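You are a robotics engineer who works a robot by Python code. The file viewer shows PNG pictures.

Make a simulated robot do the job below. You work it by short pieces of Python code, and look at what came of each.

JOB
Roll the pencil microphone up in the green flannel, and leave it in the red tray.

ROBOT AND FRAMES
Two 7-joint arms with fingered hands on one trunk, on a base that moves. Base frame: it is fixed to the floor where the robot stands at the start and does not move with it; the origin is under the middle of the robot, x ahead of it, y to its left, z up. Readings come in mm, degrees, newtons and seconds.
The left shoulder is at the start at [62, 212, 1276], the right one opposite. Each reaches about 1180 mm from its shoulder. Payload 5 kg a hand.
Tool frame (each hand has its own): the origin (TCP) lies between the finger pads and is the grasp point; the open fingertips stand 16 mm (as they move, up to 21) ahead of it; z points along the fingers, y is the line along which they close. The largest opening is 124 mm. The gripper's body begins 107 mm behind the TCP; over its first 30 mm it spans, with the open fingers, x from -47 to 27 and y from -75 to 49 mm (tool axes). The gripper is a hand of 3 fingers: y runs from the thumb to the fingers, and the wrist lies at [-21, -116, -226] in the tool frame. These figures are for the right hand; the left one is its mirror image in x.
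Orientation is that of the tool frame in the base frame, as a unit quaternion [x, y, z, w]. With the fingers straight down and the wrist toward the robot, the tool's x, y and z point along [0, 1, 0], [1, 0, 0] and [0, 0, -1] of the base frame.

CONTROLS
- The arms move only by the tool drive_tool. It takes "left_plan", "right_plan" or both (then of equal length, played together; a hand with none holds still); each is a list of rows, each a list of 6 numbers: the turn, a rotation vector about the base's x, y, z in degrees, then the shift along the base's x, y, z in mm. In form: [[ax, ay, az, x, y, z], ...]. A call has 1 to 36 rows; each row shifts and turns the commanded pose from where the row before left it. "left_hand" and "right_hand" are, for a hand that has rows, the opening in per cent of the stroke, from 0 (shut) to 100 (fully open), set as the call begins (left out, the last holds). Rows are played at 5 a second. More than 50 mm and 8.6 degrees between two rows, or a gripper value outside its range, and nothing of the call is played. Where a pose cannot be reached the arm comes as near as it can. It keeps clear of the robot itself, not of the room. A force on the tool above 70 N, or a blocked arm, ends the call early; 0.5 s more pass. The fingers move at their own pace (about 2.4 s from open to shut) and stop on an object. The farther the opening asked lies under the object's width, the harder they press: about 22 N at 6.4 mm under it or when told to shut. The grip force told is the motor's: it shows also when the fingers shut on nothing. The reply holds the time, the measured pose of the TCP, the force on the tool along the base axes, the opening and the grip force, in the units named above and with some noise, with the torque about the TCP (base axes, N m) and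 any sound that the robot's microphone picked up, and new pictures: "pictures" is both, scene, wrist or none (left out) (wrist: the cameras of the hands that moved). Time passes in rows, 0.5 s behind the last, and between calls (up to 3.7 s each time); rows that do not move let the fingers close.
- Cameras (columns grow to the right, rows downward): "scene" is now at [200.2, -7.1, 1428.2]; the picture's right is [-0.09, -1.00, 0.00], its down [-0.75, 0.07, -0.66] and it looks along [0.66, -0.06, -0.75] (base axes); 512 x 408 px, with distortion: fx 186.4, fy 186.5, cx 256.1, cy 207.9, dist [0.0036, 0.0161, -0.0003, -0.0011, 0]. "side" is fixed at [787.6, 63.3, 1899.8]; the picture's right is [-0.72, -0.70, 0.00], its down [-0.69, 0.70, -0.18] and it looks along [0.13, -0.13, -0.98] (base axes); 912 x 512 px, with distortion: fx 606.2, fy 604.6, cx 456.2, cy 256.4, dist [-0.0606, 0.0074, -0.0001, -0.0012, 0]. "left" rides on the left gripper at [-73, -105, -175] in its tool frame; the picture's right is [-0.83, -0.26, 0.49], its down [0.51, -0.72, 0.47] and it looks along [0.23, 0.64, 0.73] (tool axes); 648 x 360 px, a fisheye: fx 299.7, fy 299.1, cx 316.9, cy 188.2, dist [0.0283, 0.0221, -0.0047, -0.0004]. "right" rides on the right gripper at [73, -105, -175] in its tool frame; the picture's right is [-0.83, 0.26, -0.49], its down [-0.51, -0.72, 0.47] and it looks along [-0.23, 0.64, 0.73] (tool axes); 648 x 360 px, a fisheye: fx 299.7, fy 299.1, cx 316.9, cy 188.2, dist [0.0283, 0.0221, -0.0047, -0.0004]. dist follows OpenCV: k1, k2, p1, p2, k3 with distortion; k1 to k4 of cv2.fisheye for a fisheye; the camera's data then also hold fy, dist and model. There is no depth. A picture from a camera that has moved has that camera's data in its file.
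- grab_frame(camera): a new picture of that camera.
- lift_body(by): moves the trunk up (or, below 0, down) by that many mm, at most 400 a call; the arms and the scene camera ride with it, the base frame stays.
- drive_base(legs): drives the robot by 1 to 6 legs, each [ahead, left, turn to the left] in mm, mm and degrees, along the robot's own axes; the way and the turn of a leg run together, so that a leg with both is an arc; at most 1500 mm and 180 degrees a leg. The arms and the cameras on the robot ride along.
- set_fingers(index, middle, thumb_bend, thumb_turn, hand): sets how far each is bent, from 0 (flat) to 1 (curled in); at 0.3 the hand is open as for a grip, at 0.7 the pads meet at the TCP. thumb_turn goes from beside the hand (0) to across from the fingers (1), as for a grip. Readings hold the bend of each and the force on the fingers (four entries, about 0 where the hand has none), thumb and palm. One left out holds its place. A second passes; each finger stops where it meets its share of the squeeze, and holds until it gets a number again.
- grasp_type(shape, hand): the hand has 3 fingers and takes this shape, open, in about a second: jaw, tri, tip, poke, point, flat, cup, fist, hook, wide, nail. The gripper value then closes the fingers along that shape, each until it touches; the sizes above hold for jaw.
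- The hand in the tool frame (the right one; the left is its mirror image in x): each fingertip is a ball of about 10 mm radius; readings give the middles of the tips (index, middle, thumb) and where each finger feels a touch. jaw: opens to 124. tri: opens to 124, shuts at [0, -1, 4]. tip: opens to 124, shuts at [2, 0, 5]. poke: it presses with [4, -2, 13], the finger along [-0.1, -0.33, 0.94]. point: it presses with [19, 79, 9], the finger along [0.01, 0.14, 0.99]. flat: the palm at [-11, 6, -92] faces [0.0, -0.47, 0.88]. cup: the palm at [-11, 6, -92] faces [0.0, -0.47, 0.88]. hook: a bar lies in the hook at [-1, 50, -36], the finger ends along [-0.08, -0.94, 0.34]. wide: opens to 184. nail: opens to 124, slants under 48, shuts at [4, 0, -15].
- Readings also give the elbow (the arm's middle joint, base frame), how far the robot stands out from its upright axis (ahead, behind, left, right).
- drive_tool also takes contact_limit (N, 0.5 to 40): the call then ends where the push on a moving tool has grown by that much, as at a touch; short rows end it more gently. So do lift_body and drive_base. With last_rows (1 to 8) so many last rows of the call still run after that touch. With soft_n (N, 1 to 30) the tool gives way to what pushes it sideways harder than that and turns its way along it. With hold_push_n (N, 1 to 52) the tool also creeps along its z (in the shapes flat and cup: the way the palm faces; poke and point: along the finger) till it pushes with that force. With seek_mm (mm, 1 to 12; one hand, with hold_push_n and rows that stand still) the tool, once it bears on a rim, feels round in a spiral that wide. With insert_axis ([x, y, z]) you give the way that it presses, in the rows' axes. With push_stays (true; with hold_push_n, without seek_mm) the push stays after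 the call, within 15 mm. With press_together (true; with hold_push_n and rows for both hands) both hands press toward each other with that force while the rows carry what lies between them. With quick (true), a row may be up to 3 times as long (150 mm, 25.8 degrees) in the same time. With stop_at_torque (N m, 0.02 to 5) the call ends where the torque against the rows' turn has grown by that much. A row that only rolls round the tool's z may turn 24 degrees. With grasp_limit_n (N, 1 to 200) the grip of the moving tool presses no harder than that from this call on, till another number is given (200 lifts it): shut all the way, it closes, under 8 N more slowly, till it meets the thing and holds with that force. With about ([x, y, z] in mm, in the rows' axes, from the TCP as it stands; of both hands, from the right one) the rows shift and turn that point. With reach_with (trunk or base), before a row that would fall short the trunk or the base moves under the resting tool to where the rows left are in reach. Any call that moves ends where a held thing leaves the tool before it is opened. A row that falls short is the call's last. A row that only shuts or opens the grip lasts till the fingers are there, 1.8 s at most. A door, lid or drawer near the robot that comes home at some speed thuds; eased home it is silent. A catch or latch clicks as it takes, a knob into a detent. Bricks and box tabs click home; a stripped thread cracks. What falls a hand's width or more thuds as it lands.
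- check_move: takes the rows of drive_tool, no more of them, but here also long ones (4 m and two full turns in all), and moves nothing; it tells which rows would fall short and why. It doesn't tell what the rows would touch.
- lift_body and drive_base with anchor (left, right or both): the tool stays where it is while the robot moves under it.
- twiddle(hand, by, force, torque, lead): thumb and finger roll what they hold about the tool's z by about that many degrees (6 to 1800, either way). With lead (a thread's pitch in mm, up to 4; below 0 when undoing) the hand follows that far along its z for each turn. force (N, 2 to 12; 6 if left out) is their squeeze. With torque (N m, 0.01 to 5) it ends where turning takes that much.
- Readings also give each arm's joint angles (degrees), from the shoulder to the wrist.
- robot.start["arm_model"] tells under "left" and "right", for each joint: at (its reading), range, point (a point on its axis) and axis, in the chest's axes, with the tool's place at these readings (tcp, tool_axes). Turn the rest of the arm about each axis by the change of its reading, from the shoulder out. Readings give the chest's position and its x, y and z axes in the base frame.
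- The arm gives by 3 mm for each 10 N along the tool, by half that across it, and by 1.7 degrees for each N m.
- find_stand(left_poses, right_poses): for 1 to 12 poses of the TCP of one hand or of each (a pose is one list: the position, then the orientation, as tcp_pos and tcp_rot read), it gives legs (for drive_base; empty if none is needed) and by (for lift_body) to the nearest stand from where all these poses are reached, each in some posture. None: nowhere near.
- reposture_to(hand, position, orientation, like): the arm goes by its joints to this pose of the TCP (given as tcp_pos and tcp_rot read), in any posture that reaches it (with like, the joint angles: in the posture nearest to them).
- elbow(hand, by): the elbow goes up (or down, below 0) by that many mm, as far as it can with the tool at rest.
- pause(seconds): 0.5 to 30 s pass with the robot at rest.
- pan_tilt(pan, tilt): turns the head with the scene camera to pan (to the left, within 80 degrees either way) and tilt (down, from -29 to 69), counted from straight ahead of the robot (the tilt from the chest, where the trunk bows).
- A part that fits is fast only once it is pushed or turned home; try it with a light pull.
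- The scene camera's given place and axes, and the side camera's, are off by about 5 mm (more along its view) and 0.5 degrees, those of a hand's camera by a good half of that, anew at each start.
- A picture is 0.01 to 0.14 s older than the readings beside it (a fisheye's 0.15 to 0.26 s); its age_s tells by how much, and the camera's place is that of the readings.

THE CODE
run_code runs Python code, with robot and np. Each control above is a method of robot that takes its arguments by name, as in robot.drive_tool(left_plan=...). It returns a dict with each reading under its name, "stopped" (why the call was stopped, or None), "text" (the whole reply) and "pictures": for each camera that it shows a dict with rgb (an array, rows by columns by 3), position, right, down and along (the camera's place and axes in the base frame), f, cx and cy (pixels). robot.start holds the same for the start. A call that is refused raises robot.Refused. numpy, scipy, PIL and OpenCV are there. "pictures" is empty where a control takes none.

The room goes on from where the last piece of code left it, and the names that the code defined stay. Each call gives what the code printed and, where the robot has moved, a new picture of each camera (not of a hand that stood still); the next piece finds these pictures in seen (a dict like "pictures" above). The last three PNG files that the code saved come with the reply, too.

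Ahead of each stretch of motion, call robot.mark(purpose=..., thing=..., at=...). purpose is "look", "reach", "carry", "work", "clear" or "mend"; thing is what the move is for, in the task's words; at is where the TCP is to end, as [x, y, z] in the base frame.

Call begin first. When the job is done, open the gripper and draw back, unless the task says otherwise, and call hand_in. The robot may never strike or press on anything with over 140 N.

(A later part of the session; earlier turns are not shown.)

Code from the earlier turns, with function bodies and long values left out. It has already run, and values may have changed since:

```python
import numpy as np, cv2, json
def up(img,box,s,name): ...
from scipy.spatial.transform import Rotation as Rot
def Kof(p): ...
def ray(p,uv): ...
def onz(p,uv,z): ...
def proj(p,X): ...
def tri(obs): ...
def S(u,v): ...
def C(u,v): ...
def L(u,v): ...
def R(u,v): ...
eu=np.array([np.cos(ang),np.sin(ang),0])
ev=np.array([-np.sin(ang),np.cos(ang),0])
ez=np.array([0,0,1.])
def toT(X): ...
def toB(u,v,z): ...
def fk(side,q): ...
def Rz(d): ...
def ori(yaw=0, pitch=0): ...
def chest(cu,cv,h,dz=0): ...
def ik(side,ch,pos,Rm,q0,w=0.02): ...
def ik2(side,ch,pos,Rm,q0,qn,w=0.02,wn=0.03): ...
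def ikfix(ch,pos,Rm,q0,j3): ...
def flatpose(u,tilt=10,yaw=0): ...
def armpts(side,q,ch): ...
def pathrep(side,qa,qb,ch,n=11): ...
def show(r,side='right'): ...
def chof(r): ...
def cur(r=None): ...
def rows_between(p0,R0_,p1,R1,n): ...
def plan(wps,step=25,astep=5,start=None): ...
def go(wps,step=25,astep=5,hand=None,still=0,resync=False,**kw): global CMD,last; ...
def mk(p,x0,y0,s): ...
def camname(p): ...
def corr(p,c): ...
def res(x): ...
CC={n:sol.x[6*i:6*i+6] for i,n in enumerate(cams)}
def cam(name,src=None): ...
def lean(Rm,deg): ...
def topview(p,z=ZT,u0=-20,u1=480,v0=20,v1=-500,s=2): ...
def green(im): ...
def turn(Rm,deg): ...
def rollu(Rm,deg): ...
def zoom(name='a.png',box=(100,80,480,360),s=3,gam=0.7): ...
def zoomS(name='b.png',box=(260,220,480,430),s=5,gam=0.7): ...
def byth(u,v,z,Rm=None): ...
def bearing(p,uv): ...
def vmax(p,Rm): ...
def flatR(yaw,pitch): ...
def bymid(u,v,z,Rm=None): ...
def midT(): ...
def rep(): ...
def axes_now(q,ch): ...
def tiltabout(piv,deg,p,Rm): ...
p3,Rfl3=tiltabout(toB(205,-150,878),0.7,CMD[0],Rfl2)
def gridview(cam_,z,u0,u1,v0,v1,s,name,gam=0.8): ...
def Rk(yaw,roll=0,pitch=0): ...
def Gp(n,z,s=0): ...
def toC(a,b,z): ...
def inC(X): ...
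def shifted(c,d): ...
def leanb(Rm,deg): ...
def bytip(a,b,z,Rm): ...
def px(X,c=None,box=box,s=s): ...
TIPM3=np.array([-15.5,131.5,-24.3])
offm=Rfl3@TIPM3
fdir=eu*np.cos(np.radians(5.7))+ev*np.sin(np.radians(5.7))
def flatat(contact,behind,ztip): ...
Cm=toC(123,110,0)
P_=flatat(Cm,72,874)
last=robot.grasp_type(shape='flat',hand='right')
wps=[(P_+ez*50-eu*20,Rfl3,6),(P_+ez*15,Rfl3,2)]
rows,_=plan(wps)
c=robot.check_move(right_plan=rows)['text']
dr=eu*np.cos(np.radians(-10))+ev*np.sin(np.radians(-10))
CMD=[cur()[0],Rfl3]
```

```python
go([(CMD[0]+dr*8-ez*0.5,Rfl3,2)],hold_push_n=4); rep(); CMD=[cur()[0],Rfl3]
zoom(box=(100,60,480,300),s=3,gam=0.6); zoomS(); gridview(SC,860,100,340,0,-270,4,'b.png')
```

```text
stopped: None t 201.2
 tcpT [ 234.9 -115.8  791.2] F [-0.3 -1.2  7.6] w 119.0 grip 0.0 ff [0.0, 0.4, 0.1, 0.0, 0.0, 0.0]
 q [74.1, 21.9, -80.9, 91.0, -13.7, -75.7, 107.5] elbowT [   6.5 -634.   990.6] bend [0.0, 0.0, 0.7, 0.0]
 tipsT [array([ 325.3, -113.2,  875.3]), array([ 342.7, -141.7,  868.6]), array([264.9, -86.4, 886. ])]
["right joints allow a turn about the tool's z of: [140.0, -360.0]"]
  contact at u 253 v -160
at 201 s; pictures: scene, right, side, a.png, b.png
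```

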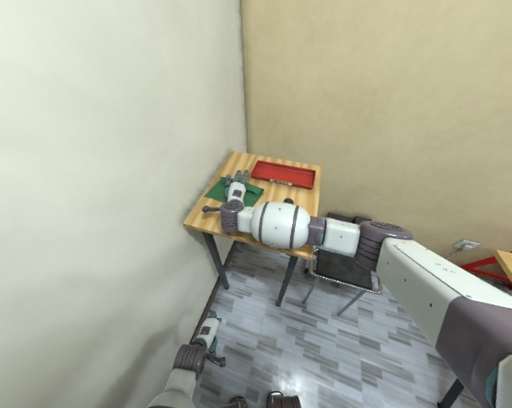

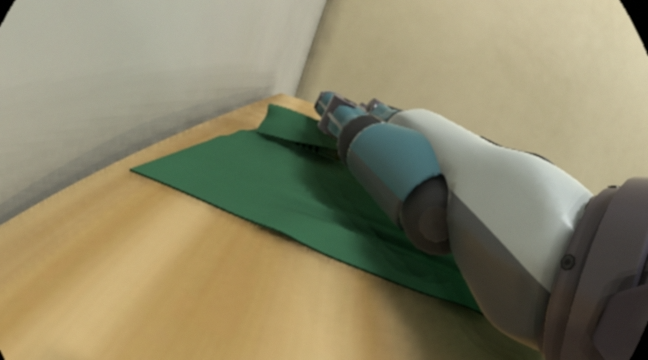

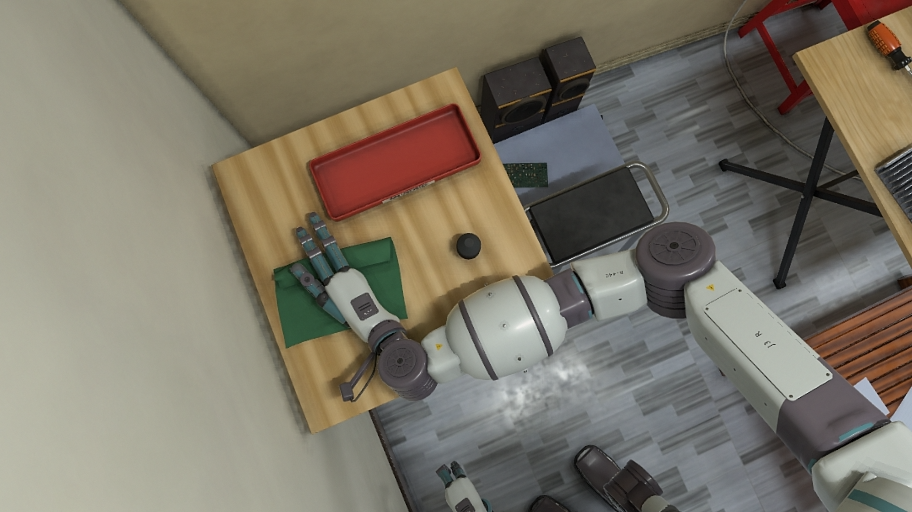

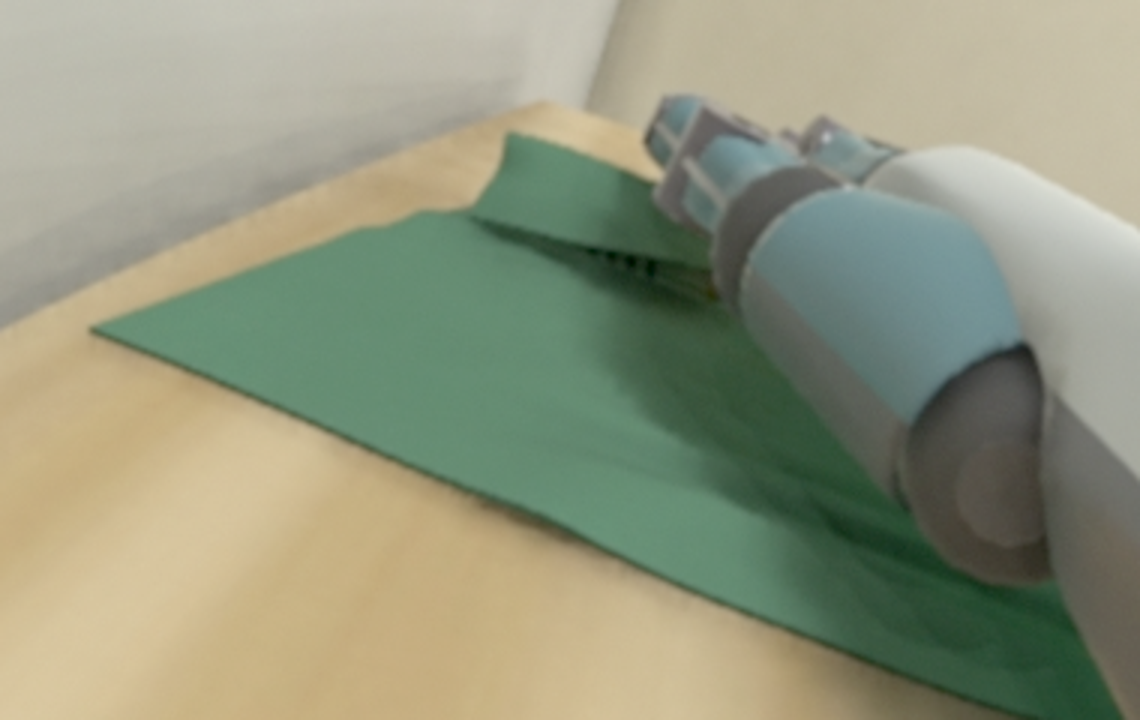

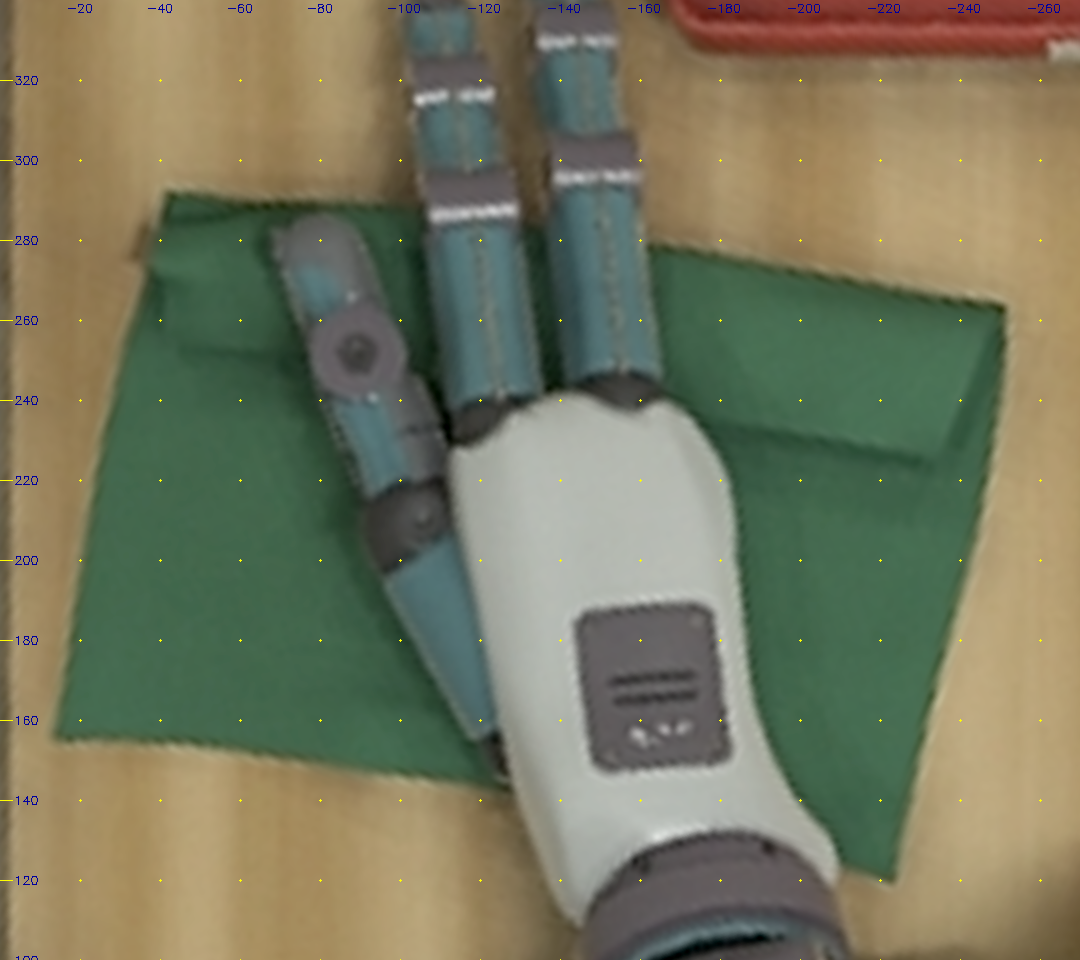

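```python
go([(CMD[0]-dr*50+ez*1.0,Rfl3,8)],hold_push_n=4); rep(); CMD=[cur()[0],Rfl3]
zoom(box=(100,60,480,300),s=3,gam=0.6); zoomS(); gridview(SC,860,100,340,0,-270,4,'b.png')
```

```text
stopped: None t 203.4
 tcpT [ 186.7 -107.9  793.7] F [-0.8 -1.   4.4] w 119.0 grip 0.2 ff [0.0, 0.1, 0.0, 0.1, 0.1, 0.0]
 q [71.6, 20.7, -81.0, 95.4, -16.3, -81.0, 107.1] elbowT [  -7.7 -632.1  972.8] bend [0.0, 0.0, 0.7, 0.0]
 tipsT [array([ 276.7, -105.4,  878.3]), array([ 293.6, -133.6,  870.5]), array([216.2, -78.7, 888.7])]
["right joints allow a turn about the tool's z of: [130.0, -360.0]"]
  contact at u 223 v -159
at 204 s; pictures: scene, right, side, a.png, b.png
```

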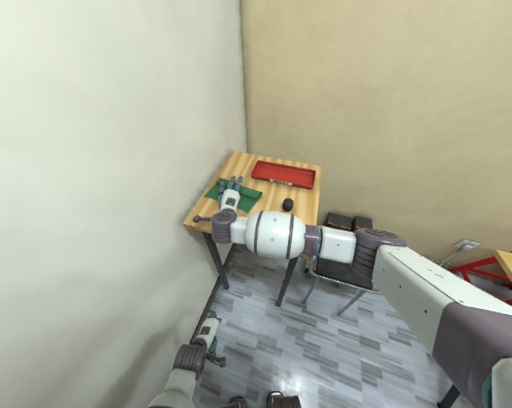

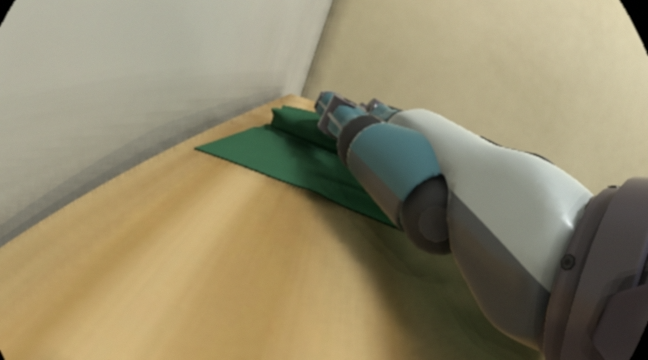

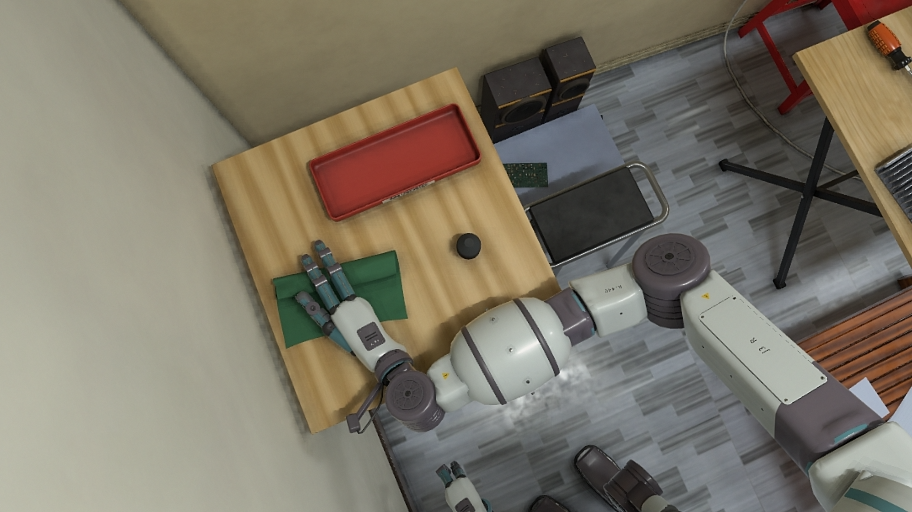

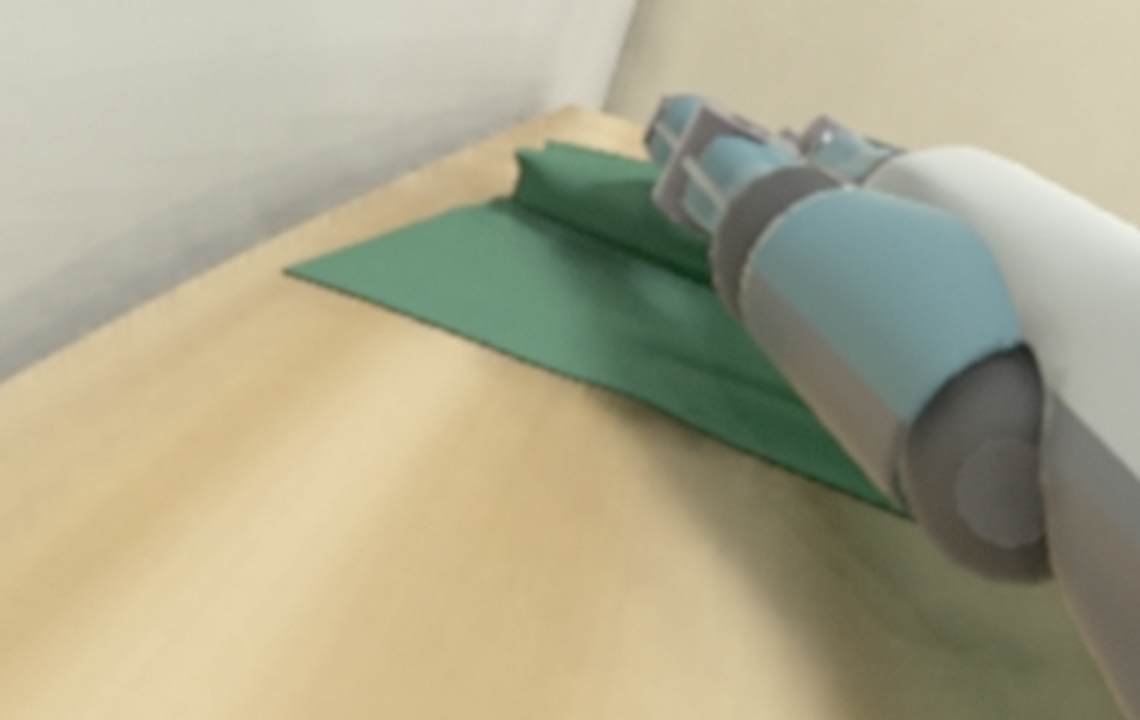

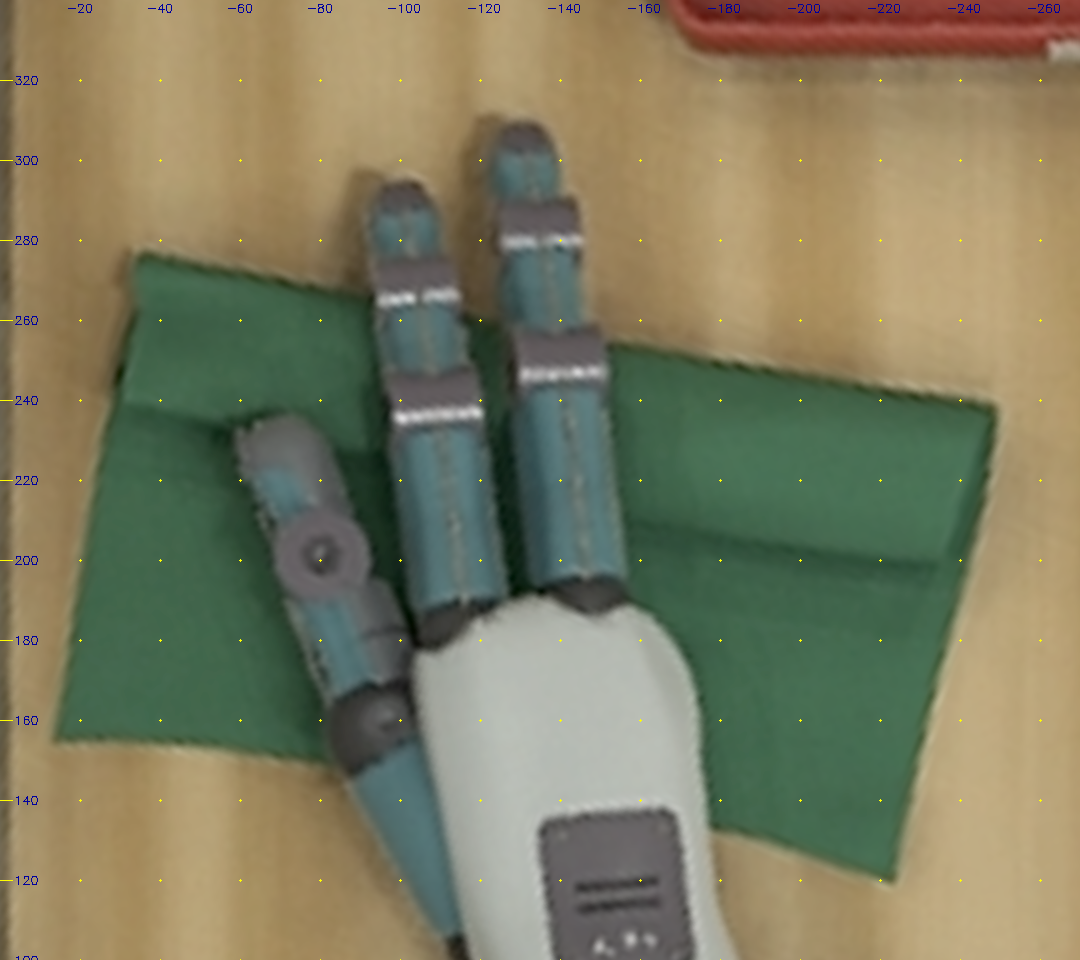

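```python
p,Rm=cur(); Wc=p+Rm@np.array([-21,-116,-226]); El=np.array(last['right_elbow']); print(toT(Wc),toT(El))
for f in (0.25,0.3,0.35,0.4,0.45,0.5):
    X=Wc+(El-Wc)*f; print(f,toT(X),proj(SC,X)[0])
SCN=corr(robot.grab_frame(camera='scene')['pictures']['scene'],CC['scene'])
X,e=tri([(SC,(511,350)),(SCN,(276,235))]); print(toT(X),e, 'radius',52/606*np.linalg.norm(X-SC['position']),24.5/186.4*((X-SCN['position'])@SCN['along']))
```

```text
[ -15.8 -189.3  925.4] [  -7.7 -632.1  972.8]
0.25 [ -13.8 -300.   937.2] [481.7 372.2]
0.3 [ -13.4 -322.2  939.6] [494.6 366.2]
0.35 [ -13.  -344.3  942. ] [507.6 360.2]
0.4 [ -12.6 -366.4  944.3] [520.5 354.1]
0.45 [ -12.2 -388.6  946.7] [533.5 348.1]
0.5 [ -11.8 -410.7  949.1] [546.5 342. ]
[  -0.4 -359.5  925.7] [2.5, 2.5] radius 83.7501716050264 77.41276880286469
at 204 s; pictures: none, as the robot has not moved
```

```python
last=robot.elbow(hand='right',by=75); show(last); rep()
CMD=[cur()[0],Rfl3]
wps=[(CMD[0]-dr*30+ez*2.5,Rfl3,4),(CMD[0]-dr*84+ez*9.5,Rfl3,8)]
rows,_=plan(wps); c=robot.check_move(right_plan=rows)['text']; print(c,[vmax(w[0],w[1]) for w in wps])
if c.startswith('every'):
    go(wps,hold_push_n=4); rep(); CMD=[cur()[0],Rfl3]
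zoom(box=(100,60,480,300),s=3,gam=0.6); zoomS(); gridview(SC,860,80,320,0,-270,4,'b.png')
```

```text
stopped: None t 204.8
 tcpT [ 185.7 -107.1  793.9] F [0.  0.2 4. ] w 119.0 grip 0.1 ff [0.1, 0.3, 0.0, 0.0, 0.0, 0.0]
 q [84.1, 20.9, -97.1, 95.3, -7.5, -83.5, 119.7] elbowT [  43.9 -611.9 1045.9] bend [0.0, 0.0, 0.7, 0.0]
 tipsT [array([ 275.7, -104.6,  878.5]), array([ 292.6, -132.8,  870.7]), array([215.2, -77.9, 888.9])]
  contact at u 247 v -153
every row is in reach
right fingertips at the last pose, as now bent (base frame): [[1031.0, 154.0, 884.0], [1036.0, 121.0, 876.0], [986.0, 201.0, 895.0]] [-66, -56]
stopped: None t 207.7
 tcpT [104.5 -93.3 801.4] F [0.6 0.2 4.6] w 119.0 grip 0.0 ff [0.0, 0.0, 0.1, 0.0, 0.0, 0.0]
 q [80.6, 17.9, -96.5, 101.4, -10.5, -93.0, 118.3] elbowT [  22.3 -589.5 1021.8] bend [0.0, 0.0, 0.7, 0.0]
 tipsT [array([194.2, -90.9, 886.4]), array([ 212. , -119.3,  879.7]), array([133.6, -64.2, 896.5])]
["right joints allow a turn about the tool's z of: [110.0, -360.0]"]
  contact at u 225 v -117
at 208 s; pictures: scene, right, side, a.png, b.png
```

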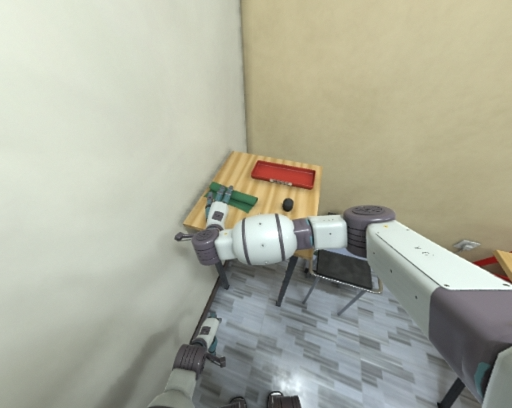

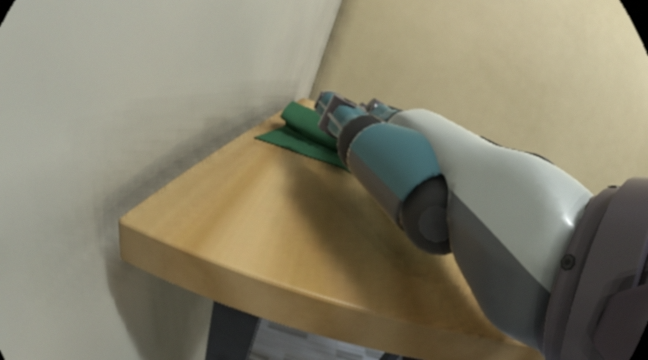

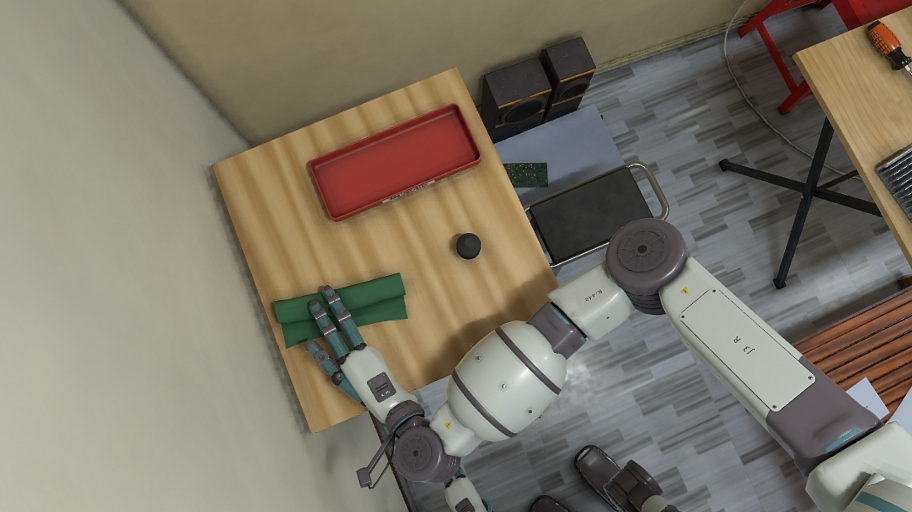

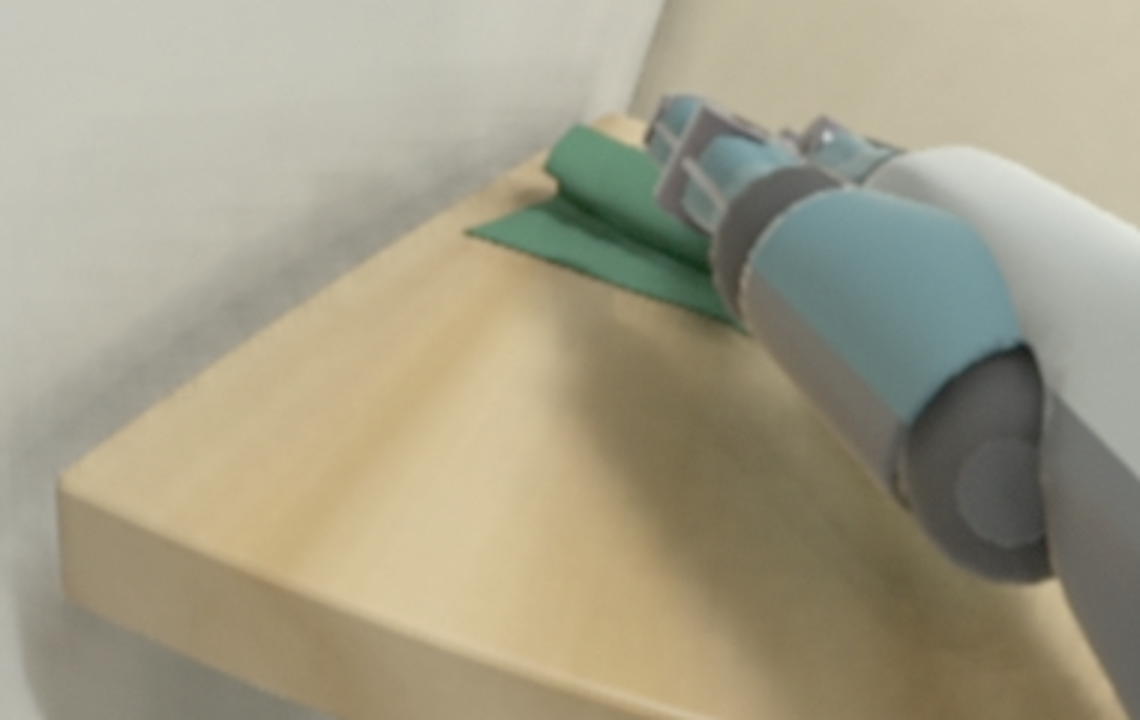

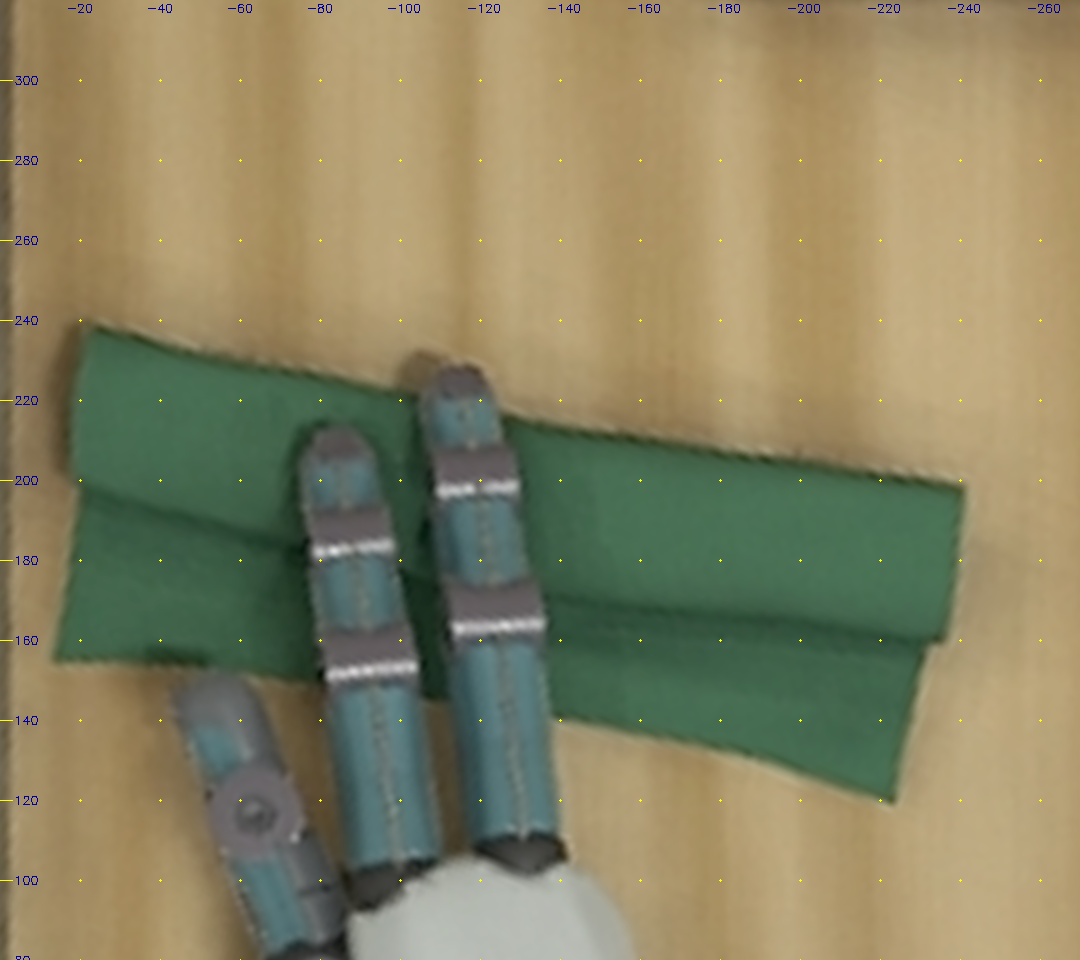

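```python
P_=flatat(toC(66,111,0),66,876.5)
p=CMD[0]
wps=[(p+ez*9+dr*2,Rfl3,2),(0.5*(p+P_)+ez*13,Rfl3,1),(P_+ez*10-dr*4,Rfl3,1),(P_,Rfl3,2)]
rows,_=plan(wps+[(P_-dr*100+ez*6,Rfl3,4)]); c=robot.check_move(right_plan=rows)['text']; print(c,toT(P_),vmax(P_-dr*100,Rfl3))
if c.startswith('every'):
    go(wps)
    zoomS(); gridview(SC,860,80,320,0,-270,4,'c.png')
    go([(P_-ez*3,Rfl3,2)],still=2,hold_push_n=4); rep(); CMD=[cur()[0],Rfl3]
    zoom(box=(100,60,480,300),s=3,gam=0.6); zoomS(); gridview(SC,860,80,320,0,-270,4,'b.png')
```

```text
every row is in reach
right fingertips at the last pose, as now bent (base frame): [[986.0, 181.0, 888.0], [992.0, 148.0, 881.0], [941.0, 229.0, 900.0]] [ 151.3 -102.4  800.6] -49
stopped: None t 210.7
 tcpT [ 151.2 -101.   800.1] F [-0.1 -0.5 -0.7] w 119.0 grip 0.1 ff [0.0, 0.0, 0.0, 0.1, 0.1, 0.0]
 q [81.7, 20.2, -95.2, 98.5, -8.9, -87.2, 118.0] elbowT [  30.  -607.  1031.1] bend [0.0, 0.0, 0.7, 0.0]
 tipsT [array([241.9, -98.8, 883.9]), array([ 258.5, -127.3,  875.1]), array([181.5, -72.3, 895. ])]
["right joints allow a turn about the tool's z of: [80.0, -360.0]"]
stopped: None t 211.7
 tcpT [ 150.4 -100.4  792.8] F [-0.6 -0.6  3.7] w 119.0 grip 0.0 ff [0.0, 0.0, 0.1, 0.1, 0.0, 0.0]
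 q [81.2, 19.9, -95.3, 97.8, -9.5, -87.0, 118.2] elbowT [  30.9 -608.8 1027.2] bend [0.0, 0.0, 0.7, 0.0]
 tipsT [array([240.8, -98.5, 877. ]), array([ 257.8, -127.2,  870.5]), array([180.3, -71.8, 887.8])]
["right joints allow a turn about the tool's z of: [90.0, -360.0]"]
  contact at u 162 v -132
at 212 s; pictures: scene, right, side, c.png, a.png, b.png
```

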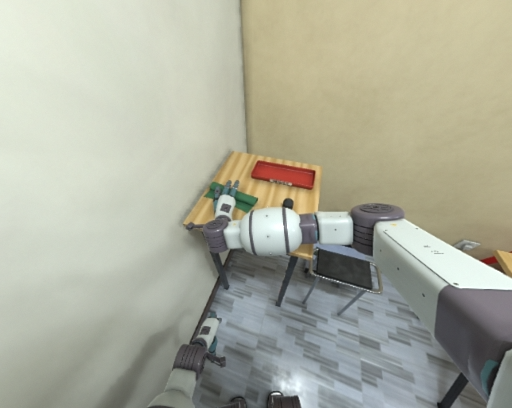

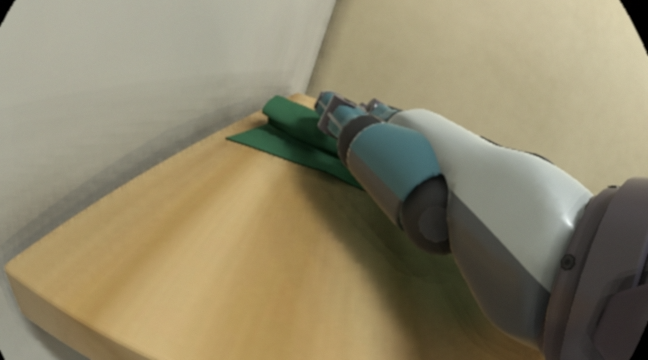

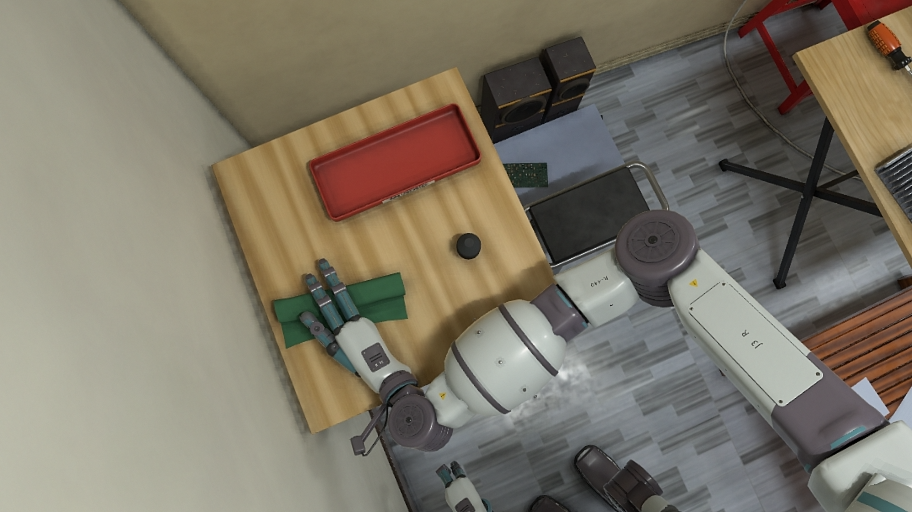

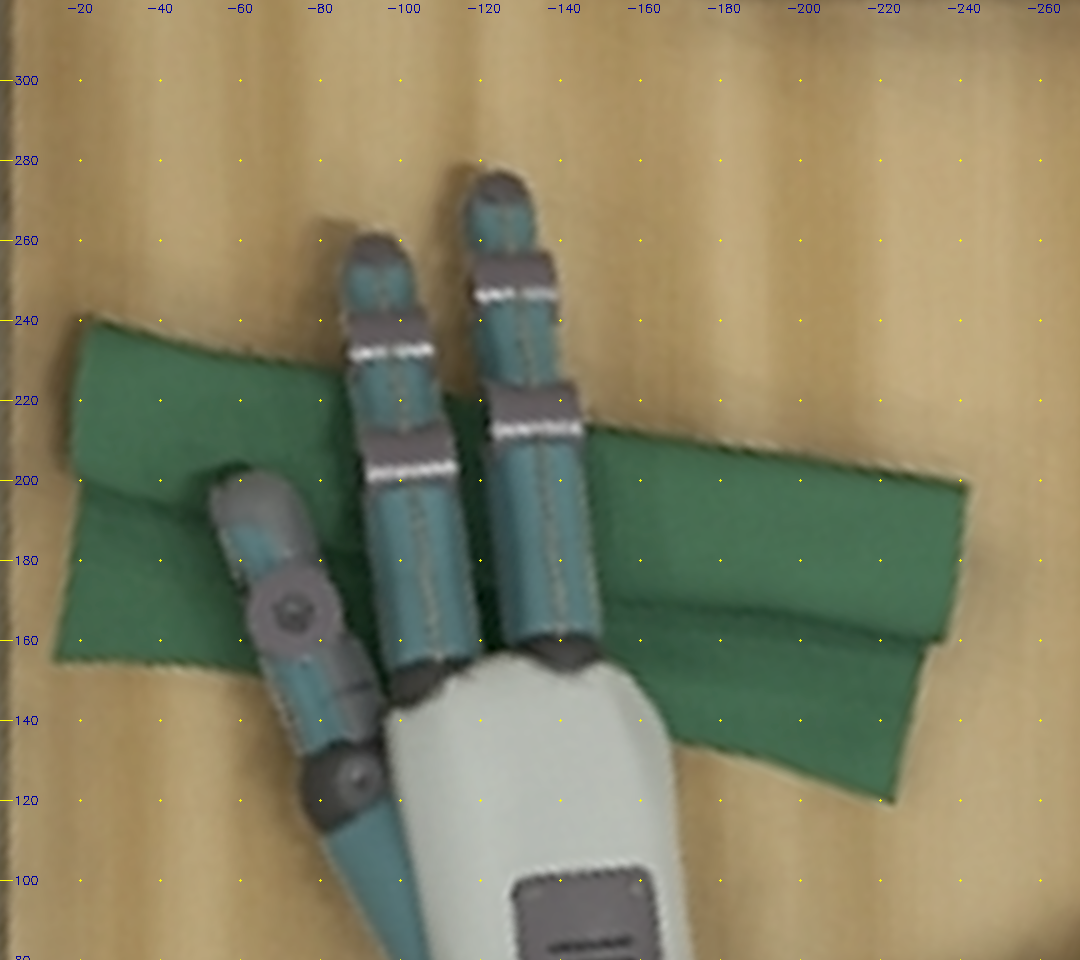

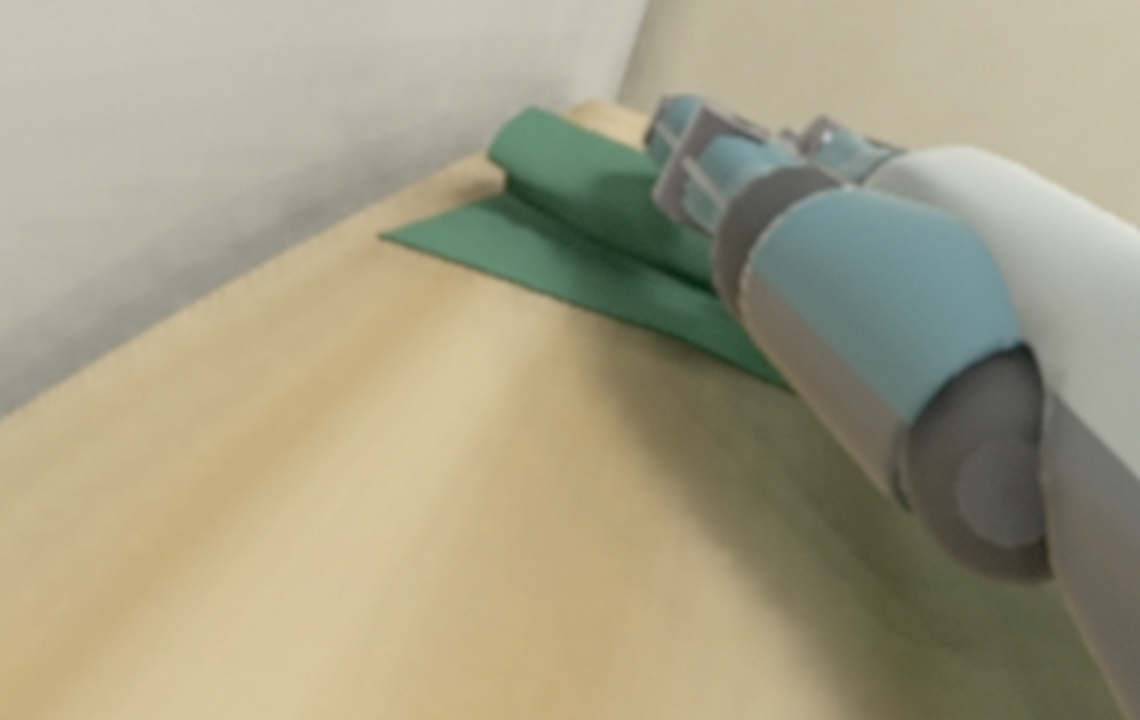

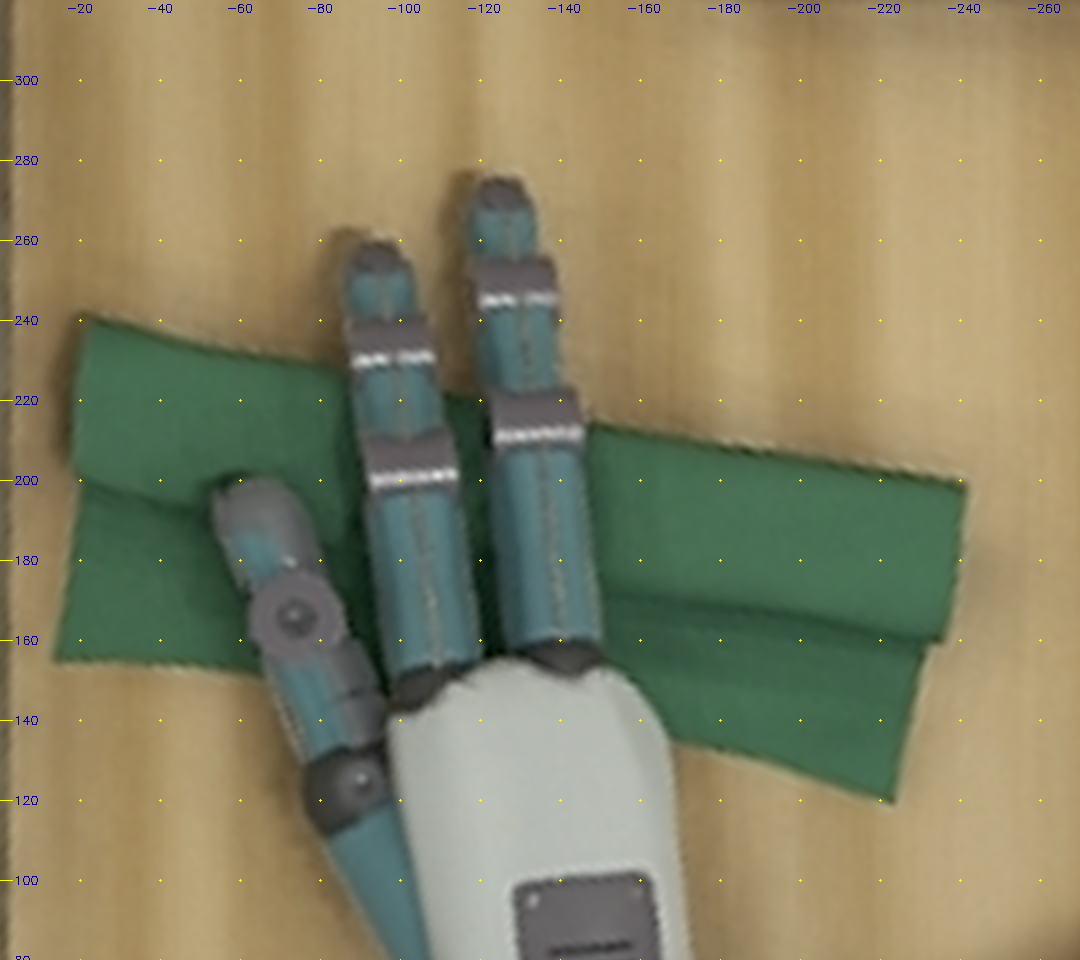

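```python
robot.mark(purpose='work',thing='roll the pencil microphone up in the green flannel',at=[float(x) for x in CMD[0]-dr*98+ez*9])
wps=[(CMD[0]-dr*38+ez*2.5,Rfl3,5),(CMD[0]-dr*98+ez*9.5,Rfl3,9)]
go(wps,hold_push_n=4); rep(); CMD=[cur()[0],Rfl3]
zoom(box=(100,60,480,300),s=3,gam=0.6); zoomS(); gridview(SC,860,40,280,10,-260,4,'b.png')
```

```text
stopped: None t 215.1
 tcpT [ 53.3 -81.9 801.3] F [-0.1 -0.9  2.8] w 119.0 grip 0.0 ff [0.0, 0.1, 0.0, 0.0, 0.0, 0.1]
 q [76.8, 15.2, -95.3, 103.4, -14.0, -97.8, 116.6] elbowT [   3.3 -575.4  992.9] bend [0.0, 0.0, 0.7, 0.0]
 tipsT [array([143. , -80. , 886.2]), array([ 160.5, -109. ,  877.7]), array([ 82.6, -53.3, 896.6])]
["right joints allow a turn about the tool's z of: [100.0, -360.0]"]
  contact at u 170 v -130
at 215 s; pictures: scene, right, side, a.png, b.png
```

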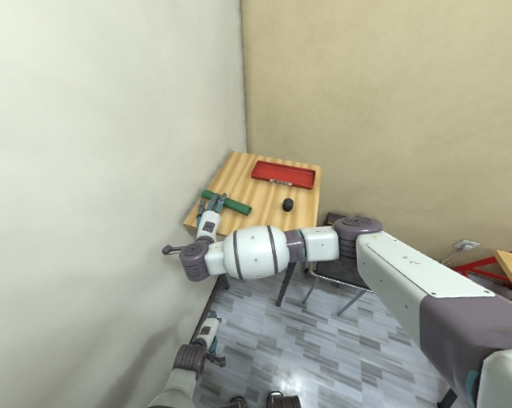

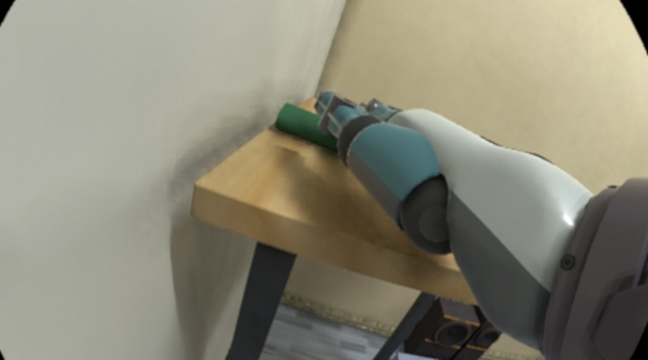

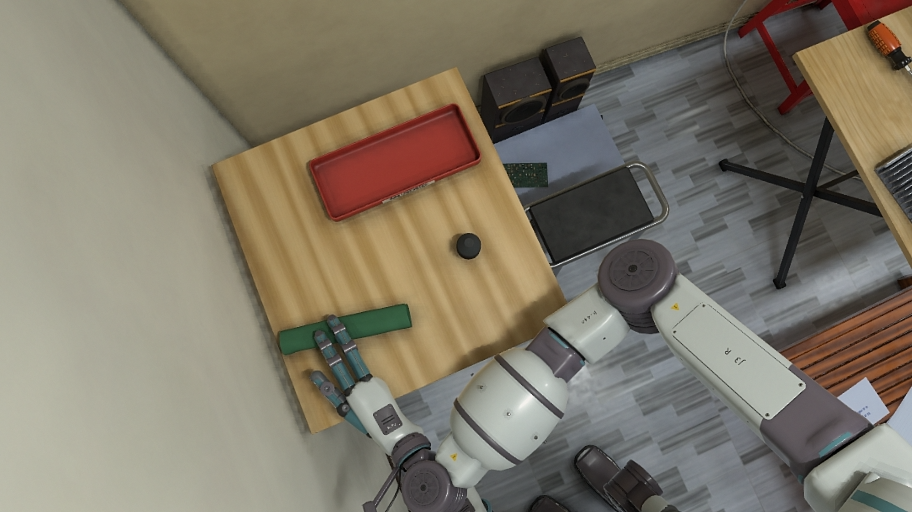

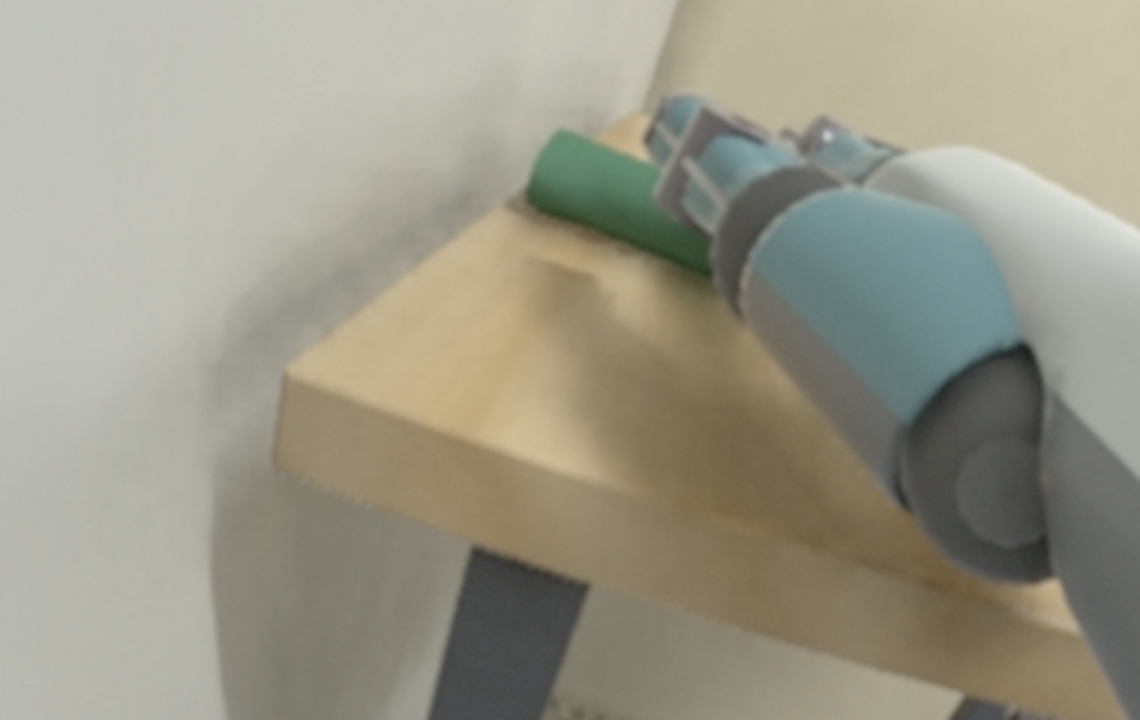

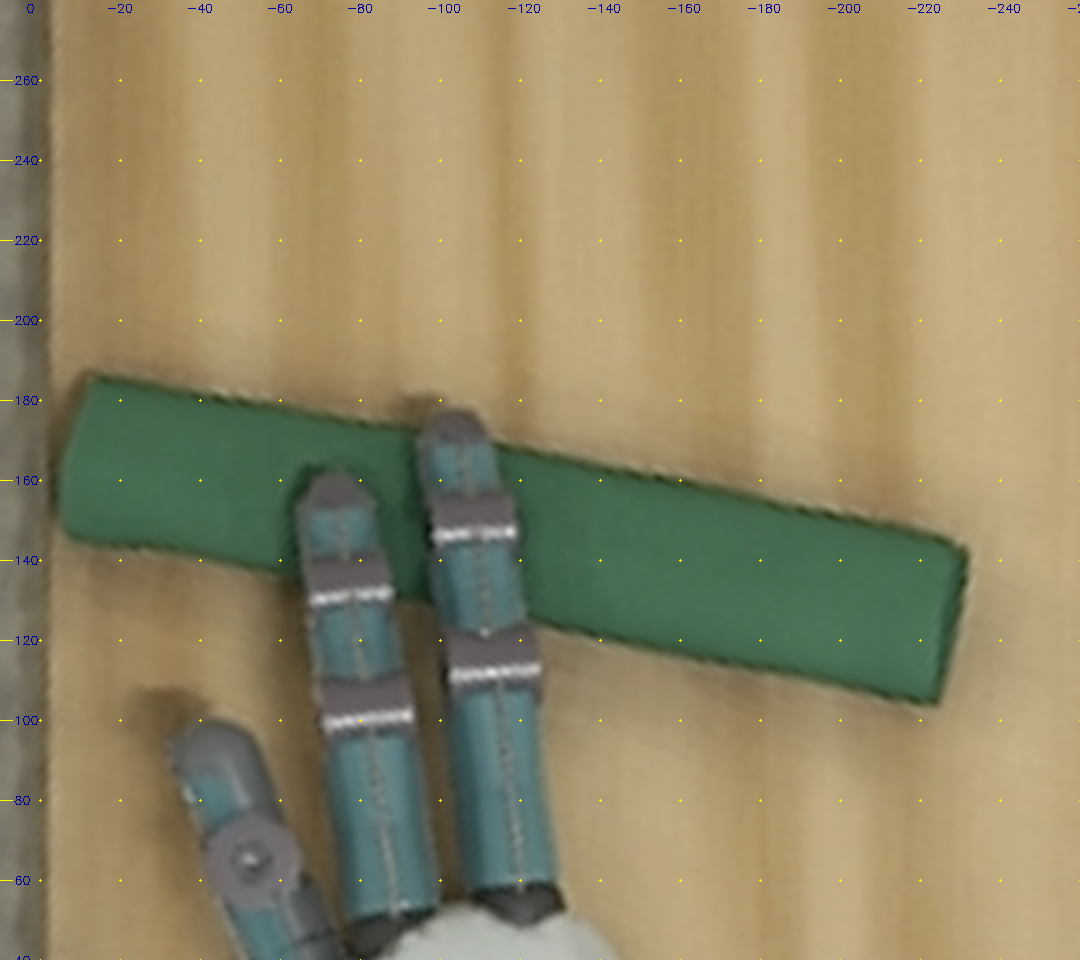

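```python
p=CMD[0]
Rm1=Rk(3,4,12); Rg=Rk(-10.6,0,0)
G=toB(147,-122,867)
robot.mark(purpose='reach',thing='pencil microphone rolled in the green flannel',at=[float(x) for x in G])
Rhalf=Rot.from_rotvec(0.3*Rot.from_matrix(Rm1@Rfl3.T).as_rotvec()).as_matrix()@Rfl3
wps=[(p+ez*14,Rfl3,2),(toB(75,-100,865),Rhalf,3),(toB(118,-124,925),Rm1,4)]
rows,_=plan(wps+[(G+ez*35,Rg,4),(G,Rg,2)]); c=robot.check_move(right_plan=rows)['text']; print(c,[vmax(w[0],w[1]) for w in wps],vmax(G,Rg))
if c.startswith('every'):
    go(wps)
    last=robot.grasp_type(shape='jaw',hand='right'); show(last)
    zoom(box=(100,100,520,360),s=3,gam=0.6); zoomS(); gridview(SC,860,40,280,10,-260,4,'b.png'); gridview(SC,873,300,470,-150,-480,3.5,'c.png')
```

```text
every row is in reach
right fingertips at the last pose, as now bent (base frame): [[1084.0, 91.0, 895.0], [1078.0, 58.0, 889.0], [1062.0, 147.0, 923.0]] [-46, -54, -54] -16
stopped: None t 217.4
 tcpT [ 118.9 -123.9  924.5] F [-0.  -1.  -0.8] w 119.0 grip 0.0 ff [0.0, 0.0, 0.0, 0.0, 0.1, 0.0]
 q [86.8, 20.1, -80.5, 108.3, 16.4, -102.6, 96.6] elbowT [  53.3 -596.2 1077.3] bend [0.0, 0.0, 0.7, 0.0]
 tipsT [array([ 227.9, -106.1,  979.9]), array([ 242.9, -137.1,  973.7]), array([171.7, -75.6, 999.6])]
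["right joints allow a turn about the tool's z of: [20.0, -270.0]"]
stopped: None t 218.3
 tcpT [ 118.9 -124.1  924.7] F [ 0.1  0.2 -0.2] w 119.6 grip 0.0 ff [0.0, 0.0, 0.1, 0.0, 0.1, 0.1]
 q [86.8, 20.2, -80.6, 108.4, 16.3, -102.6, 96.6] elbowT [  53.3 -596.2 1077.3] bend [0.3, 0.28, 0.32, 0.89]
 tipsT [array([ 188.6, -112. ,  935.6]), array([ 194.4, -135.4,  935.7]), array([  58.3, -114. ,  907.6])]
at 218 s; pictures: scene, right, side, a.png, b.png, c.png
```

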